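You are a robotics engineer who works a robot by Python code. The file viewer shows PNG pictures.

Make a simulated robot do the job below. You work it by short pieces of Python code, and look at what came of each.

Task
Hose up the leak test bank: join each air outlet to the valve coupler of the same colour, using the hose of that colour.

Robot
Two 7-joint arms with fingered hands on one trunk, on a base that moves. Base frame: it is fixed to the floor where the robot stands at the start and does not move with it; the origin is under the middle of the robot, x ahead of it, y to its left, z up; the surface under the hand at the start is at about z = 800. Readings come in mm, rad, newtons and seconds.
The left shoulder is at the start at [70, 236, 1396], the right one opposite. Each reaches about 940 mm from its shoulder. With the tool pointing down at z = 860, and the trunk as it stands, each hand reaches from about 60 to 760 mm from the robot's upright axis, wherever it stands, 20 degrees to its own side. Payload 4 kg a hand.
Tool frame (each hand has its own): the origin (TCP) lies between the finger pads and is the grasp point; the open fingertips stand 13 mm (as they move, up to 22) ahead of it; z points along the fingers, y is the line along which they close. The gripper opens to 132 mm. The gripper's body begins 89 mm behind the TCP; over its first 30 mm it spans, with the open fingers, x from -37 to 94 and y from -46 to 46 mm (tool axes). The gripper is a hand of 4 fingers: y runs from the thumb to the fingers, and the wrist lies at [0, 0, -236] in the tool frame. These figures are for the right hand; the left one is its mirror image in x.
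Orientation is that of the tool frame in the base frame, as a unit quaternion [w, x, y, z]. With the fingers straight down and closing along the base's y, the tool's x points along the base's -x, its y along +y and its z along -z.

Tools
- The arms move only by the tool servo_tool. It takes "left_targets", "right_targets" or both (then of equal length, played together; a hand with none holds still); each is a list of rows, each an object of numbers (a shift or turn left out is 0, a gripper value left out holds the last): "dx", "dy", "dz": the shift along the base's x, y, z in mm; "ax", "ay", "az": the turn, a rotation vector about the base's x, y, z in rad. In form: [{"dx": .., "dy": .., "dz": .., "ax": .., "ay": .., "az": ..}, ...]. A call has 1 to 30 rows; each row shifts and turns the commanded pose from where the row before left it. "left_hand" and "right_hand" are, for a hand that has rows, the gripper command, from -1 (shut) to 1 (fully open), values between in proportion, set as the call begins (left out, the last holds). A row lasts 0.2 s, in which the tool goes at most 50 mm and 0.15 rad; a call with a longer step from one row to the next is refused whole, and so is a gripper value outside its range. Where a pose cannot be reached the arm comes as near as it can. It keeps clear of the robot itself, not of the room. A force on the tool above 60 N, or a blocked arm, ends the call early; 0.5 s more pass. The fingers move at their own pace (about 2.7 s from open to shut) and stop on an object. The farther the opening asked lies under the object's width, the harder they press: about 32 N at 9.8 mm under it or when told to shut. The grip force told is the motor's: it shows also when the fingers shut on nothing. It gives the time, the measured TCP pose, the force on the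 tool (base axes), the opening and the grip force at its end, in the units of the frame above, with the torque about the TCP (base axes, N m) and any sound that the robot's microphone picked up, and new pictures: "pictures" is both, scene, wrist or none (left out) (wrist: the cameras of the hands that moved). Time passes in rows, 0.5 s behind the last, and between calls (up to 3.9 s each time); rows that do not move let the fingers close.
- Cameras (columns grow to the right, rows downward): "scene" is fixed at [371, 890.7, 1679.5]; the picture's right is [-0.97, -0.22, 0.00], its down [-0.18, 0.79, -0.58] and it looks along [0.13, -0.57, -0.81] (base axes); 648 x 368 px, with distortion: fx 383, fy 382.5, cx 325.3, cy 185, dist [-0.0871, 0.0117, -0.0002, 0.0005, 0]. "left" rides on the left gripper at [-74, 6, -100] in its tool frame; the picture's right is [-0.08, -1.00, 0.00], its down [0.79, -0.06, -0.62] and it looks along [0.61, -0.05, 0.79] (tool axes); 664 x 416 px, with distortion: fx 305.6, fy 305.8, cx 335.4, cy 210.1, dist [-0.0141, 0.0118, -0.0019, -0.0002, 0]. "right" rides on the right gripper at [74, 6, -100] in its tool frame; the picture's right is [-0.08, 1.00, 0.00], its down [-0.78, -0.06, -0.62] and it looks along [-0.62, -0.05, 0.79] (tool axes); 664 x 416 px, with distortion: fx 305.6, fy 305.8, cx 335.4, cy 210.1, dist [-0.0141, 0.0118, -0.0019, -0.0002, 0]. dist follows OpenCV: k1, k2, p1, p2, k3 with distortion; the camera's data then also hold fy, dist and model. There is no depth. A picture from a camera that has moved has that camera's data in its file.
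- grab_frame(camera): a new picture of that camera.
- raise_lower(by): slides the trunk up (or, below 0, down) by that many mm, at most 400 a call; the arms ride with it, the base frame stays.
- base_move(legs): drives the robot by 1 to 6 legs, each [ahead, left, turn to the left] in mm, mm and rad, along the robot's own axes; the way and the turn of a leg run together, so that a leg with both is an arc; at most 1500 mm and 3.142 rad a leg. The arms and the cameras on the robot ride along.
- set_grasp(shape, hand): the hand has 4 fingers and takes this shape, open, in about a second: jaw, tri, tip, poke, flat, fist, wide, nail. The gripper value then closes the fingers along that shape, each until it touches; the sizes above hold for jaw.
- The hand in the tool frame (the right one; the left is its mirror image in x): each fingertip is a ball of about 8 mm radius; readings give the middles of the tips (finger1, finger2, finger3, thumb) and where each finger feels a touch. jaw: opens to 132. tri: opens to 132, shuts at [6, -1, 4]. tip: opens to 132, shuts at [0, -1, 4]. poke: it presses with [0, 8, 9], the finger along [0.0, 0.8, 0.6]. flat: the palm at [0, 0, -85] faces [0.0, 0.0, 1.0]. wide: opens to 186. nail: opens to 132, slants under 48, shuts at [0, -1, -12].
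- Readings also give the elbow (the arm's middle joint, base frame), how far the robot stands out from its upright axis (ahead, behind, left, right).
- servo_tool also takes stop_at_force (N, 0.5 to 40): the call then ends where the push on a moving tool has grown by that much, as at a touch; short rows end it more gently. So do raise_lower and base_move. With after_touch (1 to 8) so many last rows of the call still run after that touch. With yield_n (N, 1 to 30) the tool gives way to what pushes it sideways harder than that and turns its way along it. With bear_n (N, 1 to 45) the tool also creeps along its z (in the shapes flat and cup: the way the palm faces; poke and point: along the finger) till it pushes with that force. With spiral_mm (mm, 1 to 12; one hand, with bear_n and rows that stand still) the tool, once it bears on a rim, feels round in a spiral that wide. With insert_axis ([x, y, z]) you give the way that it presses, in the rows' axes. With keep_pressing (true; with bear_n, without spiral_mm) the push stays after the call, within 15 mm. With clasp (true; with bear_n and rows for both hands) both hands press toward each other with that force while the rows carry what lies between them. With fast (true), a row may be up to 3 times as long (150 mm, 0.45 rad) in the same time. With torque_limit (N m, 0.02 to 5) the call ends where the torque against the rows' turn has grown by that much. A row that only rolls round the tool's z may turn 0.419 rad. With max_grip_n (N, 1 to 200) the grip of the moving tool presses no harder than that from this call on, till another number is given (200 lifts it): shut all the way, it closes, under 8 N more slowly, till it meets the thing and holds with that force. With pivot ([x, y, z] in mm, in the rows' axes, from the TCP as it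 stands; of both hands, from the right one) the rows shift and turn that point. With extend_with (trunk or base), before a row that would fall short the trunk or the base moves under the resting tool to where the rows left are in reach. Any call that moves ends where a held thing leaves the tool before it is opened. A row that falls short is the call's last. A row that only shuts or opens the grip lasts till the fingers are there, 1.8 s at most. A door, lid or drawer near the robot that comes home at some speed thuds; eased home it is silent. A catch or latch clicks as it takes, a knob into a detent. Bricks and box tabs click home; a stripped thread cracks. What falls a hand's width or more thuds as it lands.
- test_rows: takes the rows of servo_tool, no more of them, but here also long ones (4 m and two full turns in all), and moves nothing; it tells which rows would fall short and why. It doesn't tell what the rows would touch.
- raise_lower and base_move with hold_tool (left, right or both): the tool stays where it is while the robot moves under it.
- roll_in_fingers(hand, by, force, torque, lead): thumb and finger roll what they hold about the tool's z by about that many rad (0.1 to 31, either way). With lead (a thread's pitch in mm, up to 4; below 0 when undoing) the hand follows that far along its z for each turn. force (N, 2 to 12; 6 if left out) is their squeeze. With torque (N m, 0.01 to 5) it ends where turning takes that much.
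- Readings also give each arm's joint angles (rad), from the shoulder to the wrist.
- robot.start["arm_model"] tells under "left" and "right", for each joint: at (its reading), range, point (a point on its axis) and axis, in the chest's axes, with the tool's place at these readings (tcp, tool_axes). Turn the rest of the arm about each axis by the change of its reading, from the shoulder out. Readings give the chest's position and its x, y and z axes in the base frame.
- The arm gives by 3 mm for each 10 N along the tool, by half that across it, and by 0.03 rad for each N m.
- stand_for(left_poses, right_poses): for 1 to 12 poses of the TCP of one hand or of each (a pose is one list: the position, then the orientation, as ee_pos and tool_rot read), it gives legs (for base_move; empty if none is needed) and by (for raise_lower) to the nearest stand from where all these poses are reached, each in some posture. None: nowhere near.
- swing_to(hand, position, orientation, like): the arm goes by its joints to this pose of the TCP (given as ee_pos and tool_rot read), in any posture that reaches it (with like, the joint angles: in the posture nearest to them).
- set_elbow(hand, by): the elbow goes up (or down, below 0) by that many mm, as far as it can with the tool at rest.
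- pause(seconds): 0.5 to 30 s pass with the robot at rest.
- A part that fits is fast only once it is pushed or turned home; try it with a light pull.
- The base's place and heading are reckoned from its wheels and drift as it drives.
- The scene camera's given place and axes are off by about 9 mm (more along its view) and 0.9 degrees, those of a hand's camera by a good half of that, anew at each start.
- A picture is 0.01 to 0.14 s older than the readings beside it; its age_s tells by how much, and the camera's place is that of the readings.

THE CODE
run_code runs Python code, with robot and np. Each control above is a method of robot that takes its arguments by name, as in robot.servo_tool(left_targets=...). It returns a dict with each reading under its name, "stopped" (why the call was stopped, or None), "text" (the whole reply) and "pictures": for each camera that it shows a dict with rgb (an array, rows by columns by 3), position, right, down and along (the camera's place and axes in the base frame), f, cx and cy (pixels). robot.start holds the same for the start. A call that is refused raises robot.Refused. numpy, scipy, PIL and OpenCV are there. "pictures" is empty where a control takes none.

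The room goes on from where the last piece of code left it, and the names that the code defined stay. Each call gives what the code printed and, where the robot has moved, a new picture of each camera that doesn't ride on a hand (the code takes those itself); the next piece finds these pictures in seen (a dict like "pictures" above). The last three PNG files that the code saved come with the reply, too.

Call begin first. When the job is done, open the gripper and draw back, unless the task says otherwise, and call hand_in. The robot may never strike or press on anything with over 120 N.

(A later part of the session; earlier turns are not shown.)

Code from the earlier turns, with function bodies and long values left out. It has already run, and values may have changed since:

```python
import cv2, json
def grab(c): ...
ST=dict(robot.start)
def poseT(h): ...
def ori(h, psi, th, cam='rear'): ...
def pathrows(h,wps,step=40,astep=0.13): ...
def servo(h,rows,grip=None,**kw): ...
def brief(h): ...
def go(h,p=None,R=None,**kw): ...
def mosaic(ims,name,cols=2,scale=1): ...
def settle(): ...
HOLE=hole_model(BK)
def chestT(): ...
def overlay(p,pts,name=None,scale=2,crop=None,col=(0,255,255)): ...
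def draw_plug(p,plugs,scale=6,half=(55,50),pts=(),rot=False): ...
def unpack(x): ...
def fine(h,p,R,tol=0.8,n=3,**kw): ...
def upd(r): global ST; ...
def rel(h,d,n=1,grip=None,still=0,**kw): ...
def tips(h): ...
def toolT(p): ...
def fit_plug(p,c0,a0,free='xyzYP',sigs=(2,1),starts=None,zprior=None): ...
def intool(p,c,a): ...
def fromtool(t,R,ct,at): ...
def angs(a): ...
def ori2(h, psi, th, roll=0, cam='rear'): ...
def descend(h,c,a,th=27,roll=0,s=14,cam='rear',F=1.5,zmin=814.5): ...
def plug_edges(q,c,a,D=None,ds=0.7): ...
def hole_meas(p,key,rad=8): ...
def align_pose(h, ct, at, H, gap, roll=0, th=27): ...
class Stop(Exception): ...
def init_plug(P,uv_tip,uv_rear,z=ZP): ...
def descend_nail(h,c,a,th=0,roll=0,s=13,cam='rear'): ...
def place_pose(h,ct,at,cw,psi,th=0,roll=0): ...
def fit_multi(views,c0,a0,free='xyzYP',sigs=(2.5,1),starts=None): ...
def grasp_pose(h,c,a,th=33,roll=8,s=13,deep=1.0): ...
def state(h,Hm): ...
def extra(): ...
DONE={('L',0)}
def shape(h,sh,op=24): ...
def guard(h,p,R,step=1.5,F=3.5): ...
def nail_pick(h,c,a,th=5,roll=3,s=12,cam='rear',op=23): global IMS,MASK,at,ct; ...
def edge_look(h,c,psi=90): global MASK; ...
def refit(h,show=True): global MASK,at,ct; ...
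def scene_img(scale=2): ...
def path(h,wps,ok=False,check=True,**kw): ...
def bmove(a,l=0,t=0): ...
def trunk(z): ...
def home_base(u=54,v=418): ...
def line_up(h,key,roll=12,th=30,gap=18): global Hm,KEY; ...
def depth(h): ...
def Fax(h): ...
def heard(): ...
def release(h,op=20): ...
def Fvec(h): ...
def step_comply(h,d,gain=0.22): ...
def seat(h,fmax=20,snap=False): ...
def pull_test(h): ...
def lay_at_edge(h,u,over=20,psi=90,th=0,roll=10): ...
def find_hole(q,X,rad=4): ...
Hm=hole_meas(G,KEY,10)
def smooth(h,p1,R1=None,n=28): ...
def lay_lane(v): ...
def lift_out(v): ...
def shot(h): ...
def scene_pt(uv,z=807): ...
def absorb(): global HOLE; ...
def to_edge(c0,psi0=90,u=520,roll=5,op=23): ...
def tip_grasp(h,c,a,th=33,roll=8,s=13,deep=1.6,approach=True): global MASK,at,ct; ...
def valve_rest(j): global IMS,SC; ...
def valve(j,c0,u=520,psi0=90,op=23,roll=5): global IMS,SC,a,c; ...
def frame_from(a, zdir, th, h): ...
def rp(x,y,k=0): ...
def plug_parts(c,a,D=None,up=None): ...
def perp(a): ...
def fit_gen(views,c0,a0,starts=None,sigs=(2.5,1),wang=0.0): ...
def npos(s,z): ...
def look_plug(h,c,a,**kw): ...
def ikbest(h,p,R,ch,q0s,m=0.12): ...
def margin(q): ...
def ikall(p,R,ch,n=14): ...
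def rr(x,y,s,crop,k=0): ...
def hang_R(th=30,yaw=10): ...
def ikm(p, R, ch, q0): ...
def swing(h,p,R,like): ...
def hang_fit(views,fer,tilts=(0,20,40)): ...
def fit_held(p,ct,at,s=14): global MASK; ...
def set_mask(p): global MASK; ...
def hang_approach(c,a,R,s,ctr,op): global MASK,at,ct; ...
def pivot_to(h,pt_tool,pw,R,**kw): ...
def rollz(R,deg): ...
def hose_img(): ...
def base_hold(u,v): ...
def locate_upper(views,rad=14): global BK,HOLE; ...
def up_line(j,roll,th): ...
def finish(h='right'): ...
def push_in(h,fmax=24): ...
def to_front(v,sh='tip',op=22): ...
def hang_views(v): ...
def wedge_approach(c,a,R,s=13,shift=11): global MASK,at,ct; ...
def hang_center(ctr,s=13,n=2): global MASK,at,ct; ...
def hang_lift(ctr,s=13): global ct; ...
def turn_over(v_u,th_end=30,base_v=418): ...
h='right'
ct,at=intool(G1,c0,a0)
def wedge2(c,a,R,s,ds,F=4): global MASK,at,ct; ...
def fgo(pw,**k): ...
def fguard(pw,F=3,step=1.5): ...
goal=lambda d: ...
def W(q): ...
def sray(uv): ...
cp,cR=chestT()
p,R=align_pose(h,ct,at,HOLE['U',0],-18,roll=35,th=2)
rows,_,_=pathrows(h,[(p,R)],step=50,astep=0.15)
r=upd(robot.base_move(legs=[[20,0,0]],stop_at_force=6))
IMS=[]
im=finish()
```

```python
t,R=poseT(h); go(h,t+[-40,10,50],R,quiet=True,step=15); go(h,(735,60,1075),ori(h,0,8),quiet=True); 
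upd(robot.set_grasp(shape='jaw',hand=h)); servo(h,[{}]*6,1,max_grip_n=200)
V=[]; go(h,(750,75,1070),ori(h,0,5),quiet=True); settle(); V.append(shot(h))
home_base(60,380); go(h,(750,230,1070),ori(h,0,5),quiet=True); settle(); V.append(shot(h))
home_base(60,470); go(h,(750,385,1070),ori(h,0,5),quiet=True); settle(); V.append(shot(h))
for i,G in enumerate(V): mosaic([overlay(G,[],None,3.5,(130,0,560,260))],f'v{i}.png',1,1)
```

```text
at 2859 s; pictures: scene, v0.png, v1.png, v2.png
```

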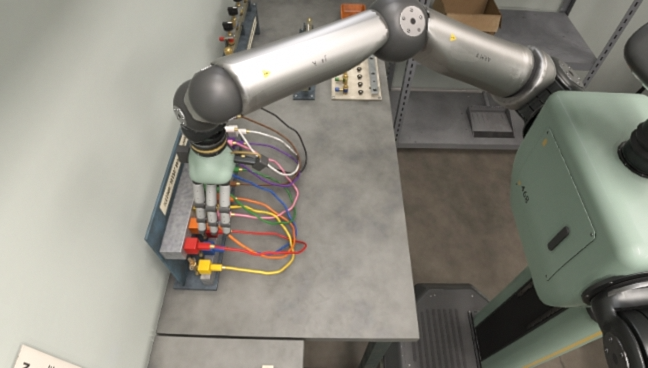

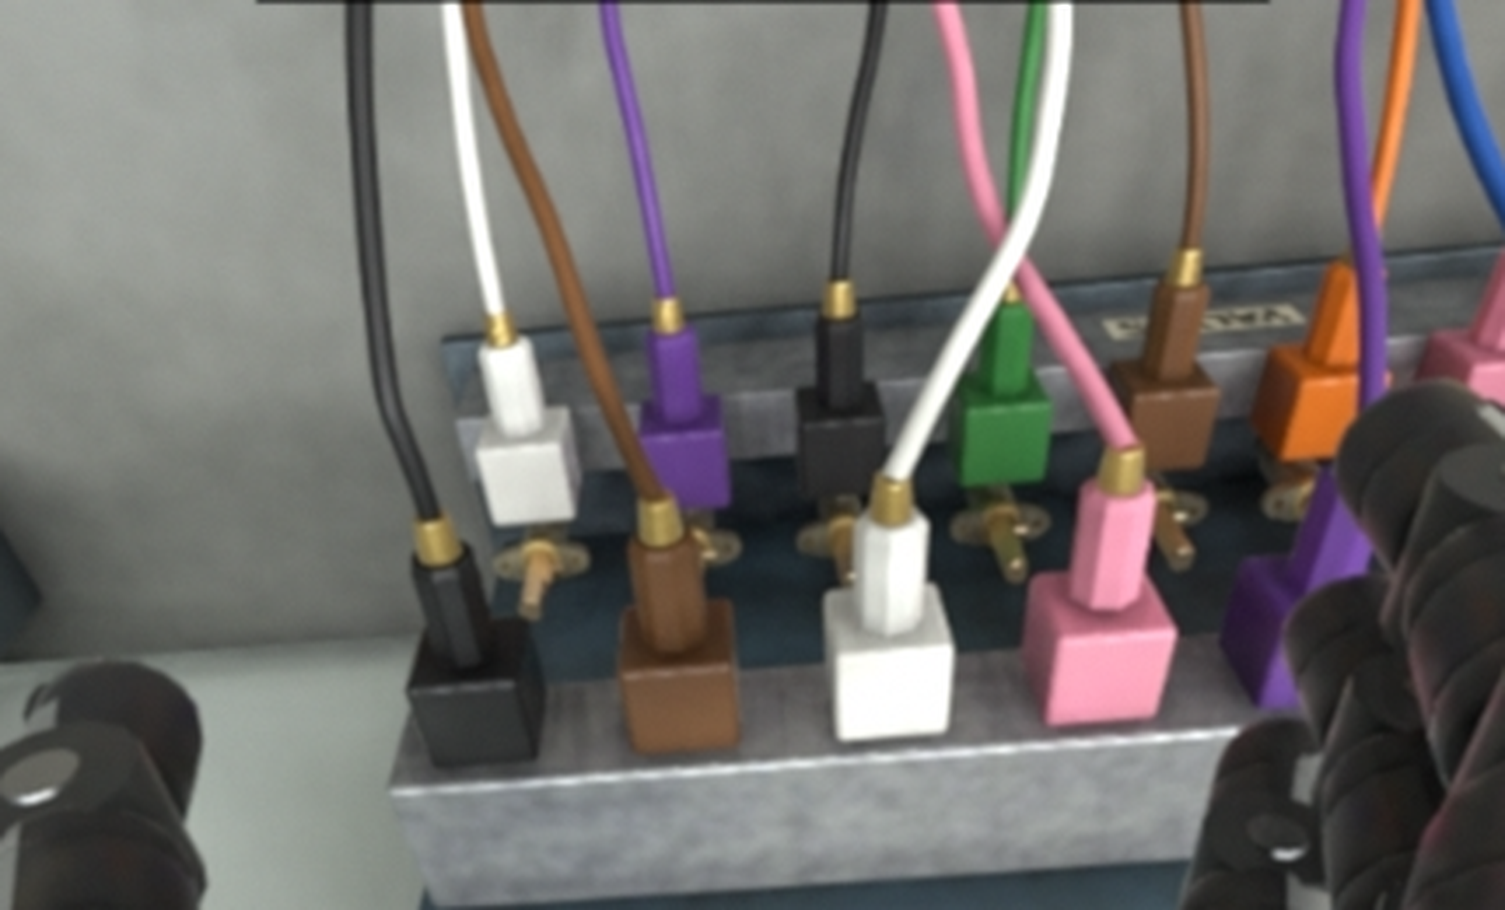

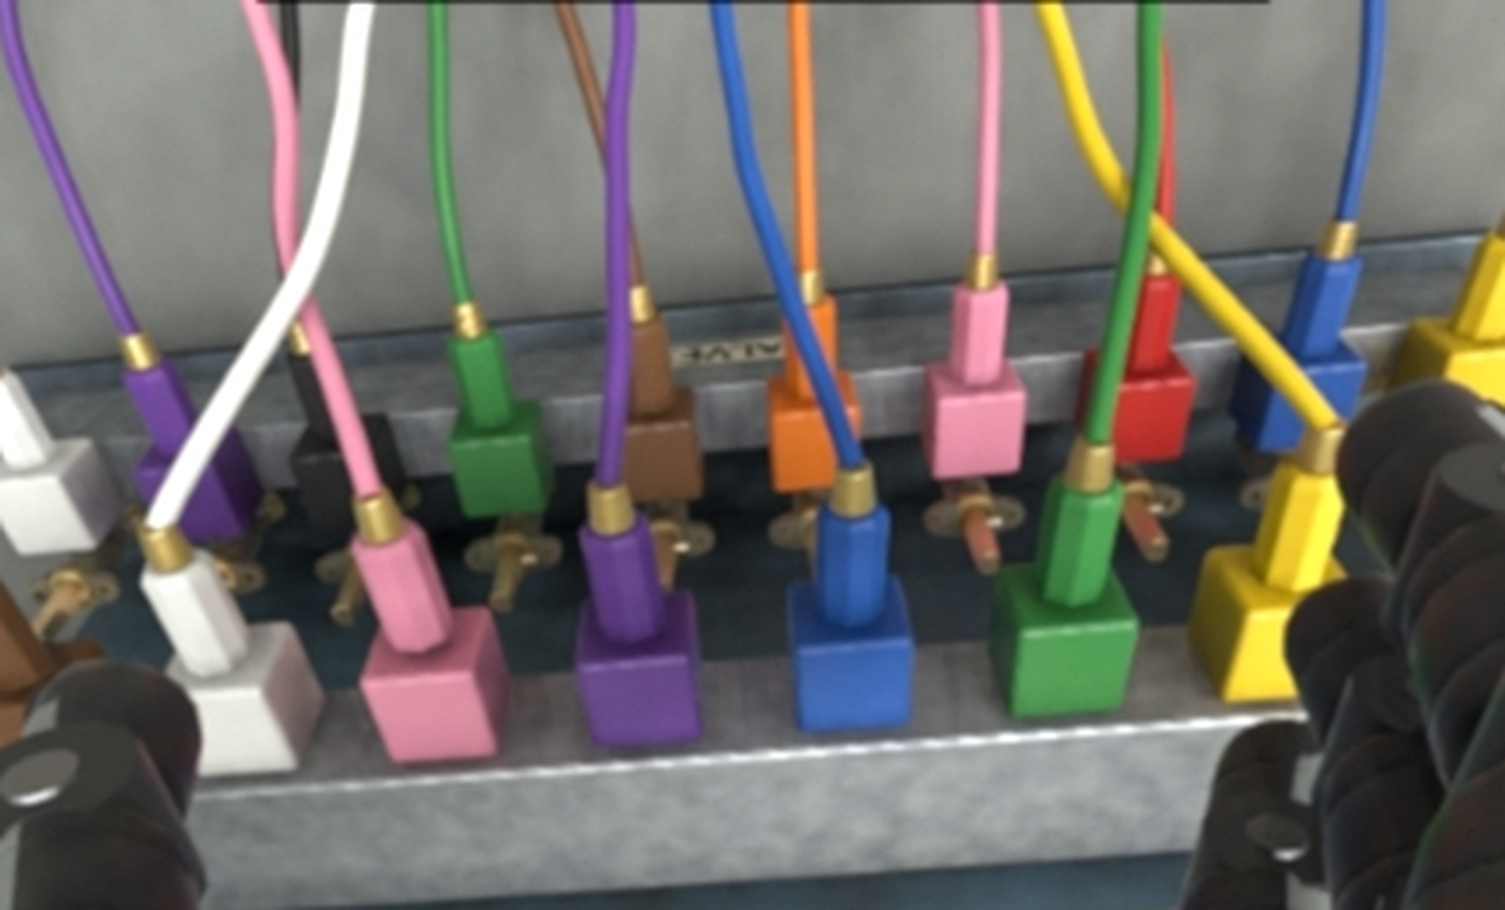

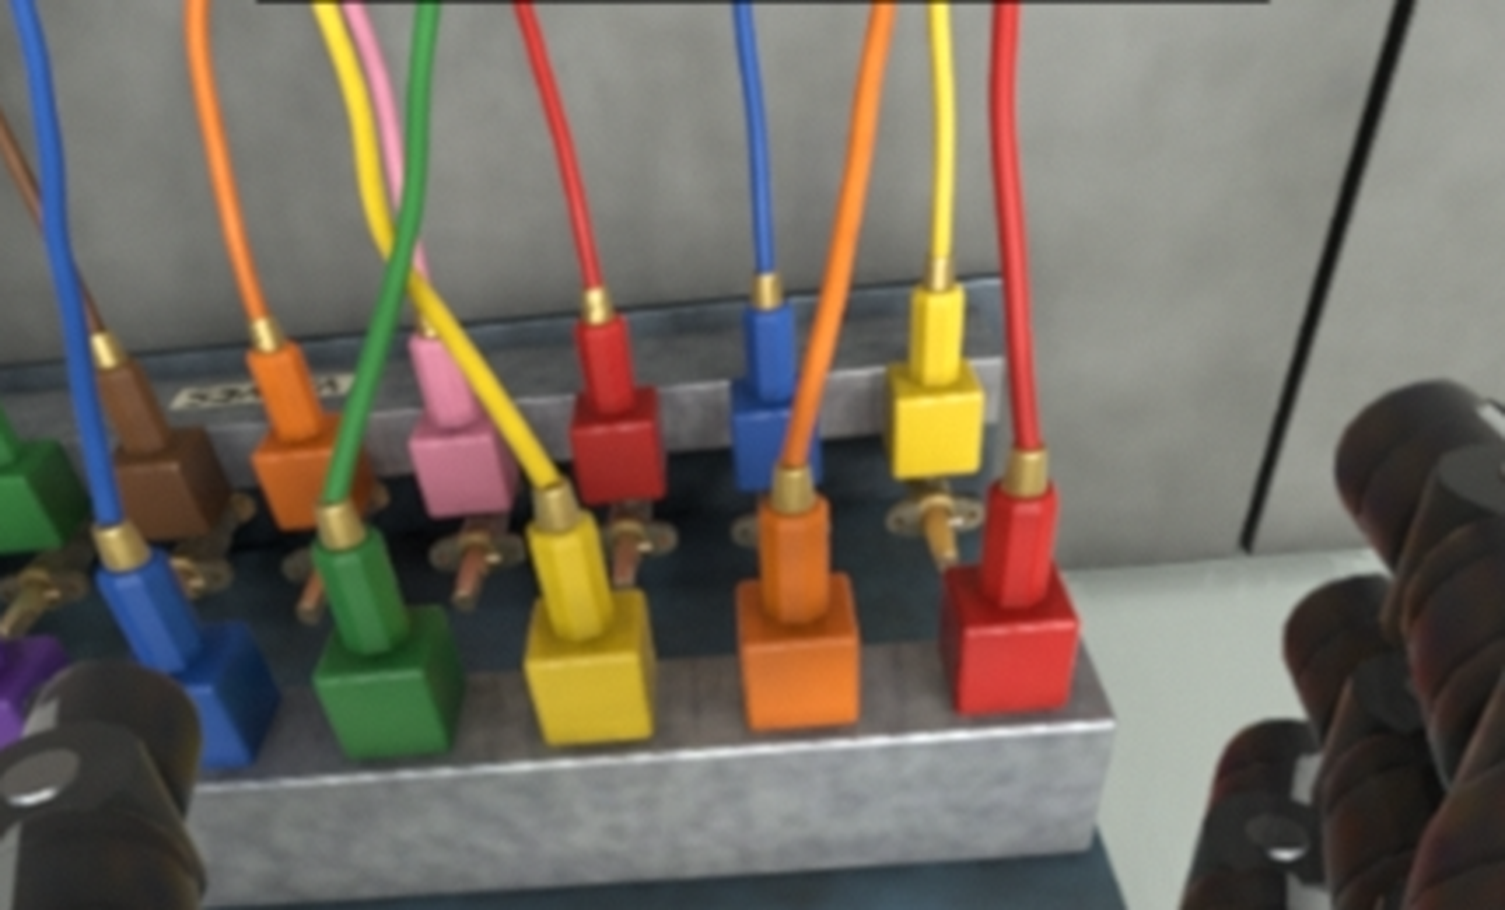

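```python
go(h,(600,330,1090),ori(h,0,15),quiet=True)
r=upd(robot.base_move(legs=[[-280,0,0]])); print(r['stopped'],chestT()[0],brief(h),brief('left'))
r=upd(robot.pause(seconds=3)); print(heard())
Sg=grab('scene'); S0=robot.start['pictures']['scene']['rgb']
mosaic([cv2.resize(S0,None,fx=1.4,fy=1.4),cv2.resize(Sg['rgb'],None,fx=1.4,fy=1.4)],'m.png',2,1)
mosaic([overlay(shot(h),[],None,2)],'w.png',1,1)
```

```text
None [-220.4  468.5 1218.2] right p=[ 320.2  327.5 1090.2] F=[ 0.3 -0.4  0. ] open=131.6 gf=0.0 q=[2.35, 0.52, -2.05, 1.93, -1.23, 0.35, 1.37] stop=None left p=[ 202.   854.3 1044.3] F=[-0.8  0.1  0.1] open=131.4 gf=0.1 q=[2.86, 1.46, -2.51, 2.09, -1.48, 0.41, -0.39] stop=None
[]
at 2866 s; pictures: scene, m.png, w.png
```

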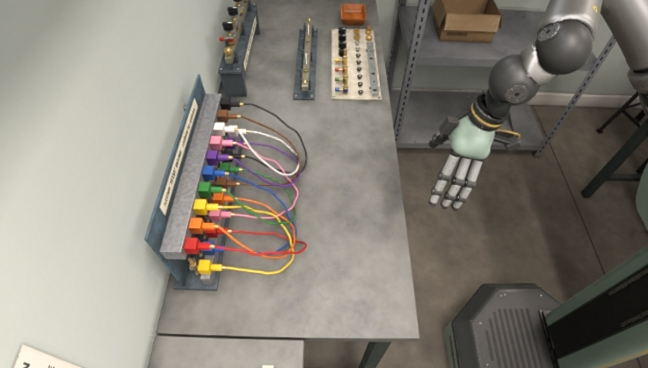

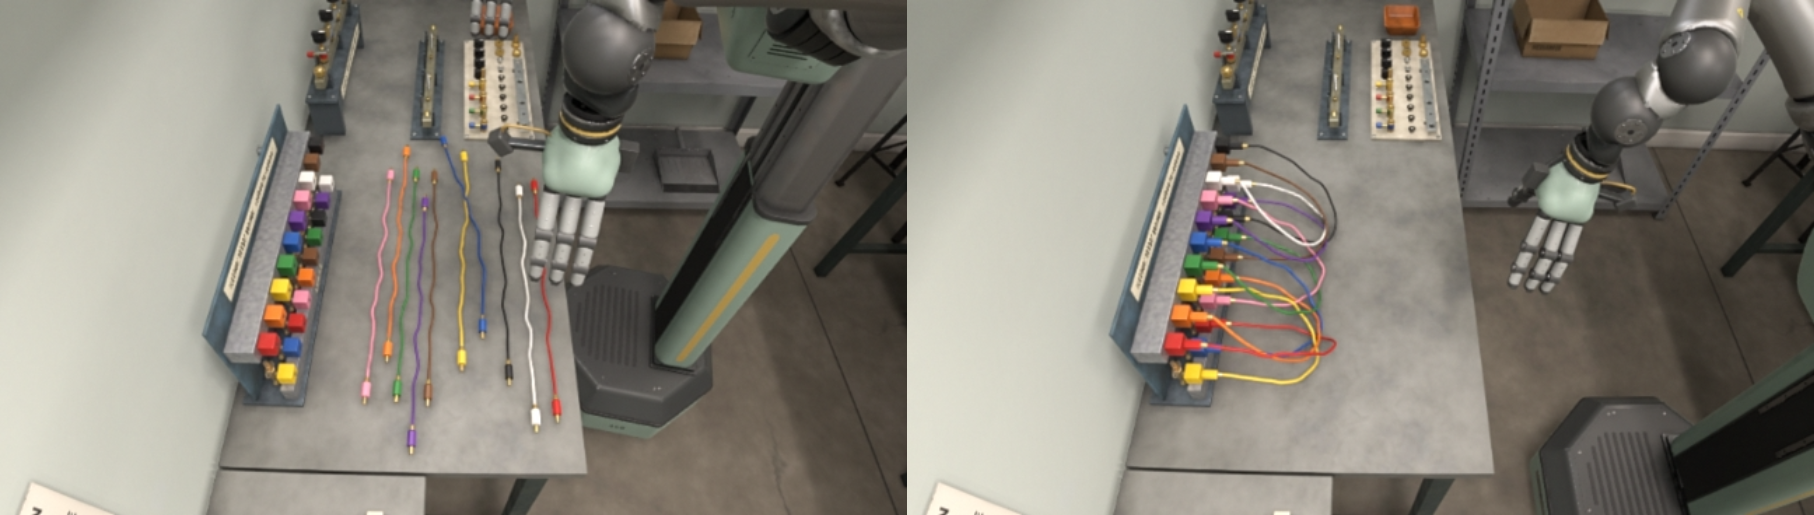

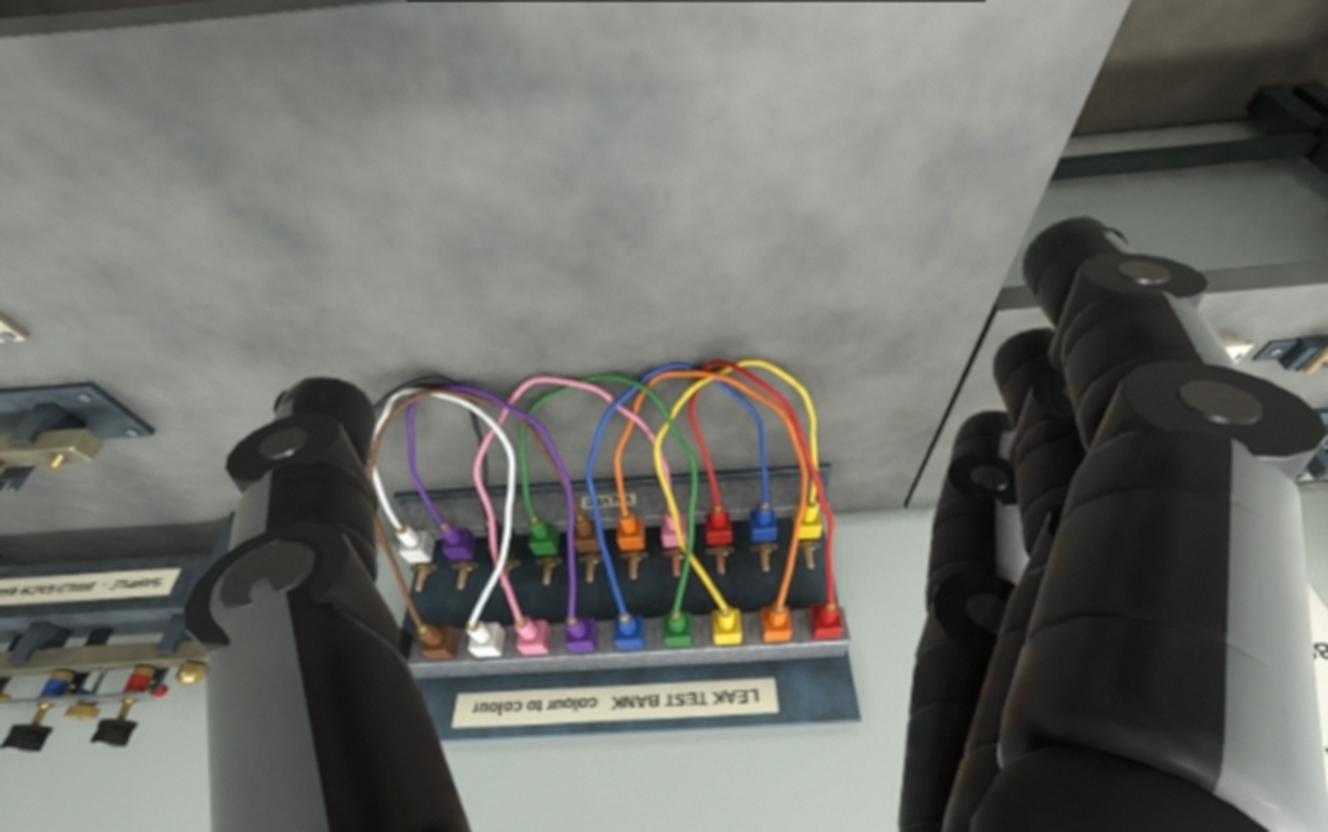

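Request:
hand_in()

```text
Handed in.
```

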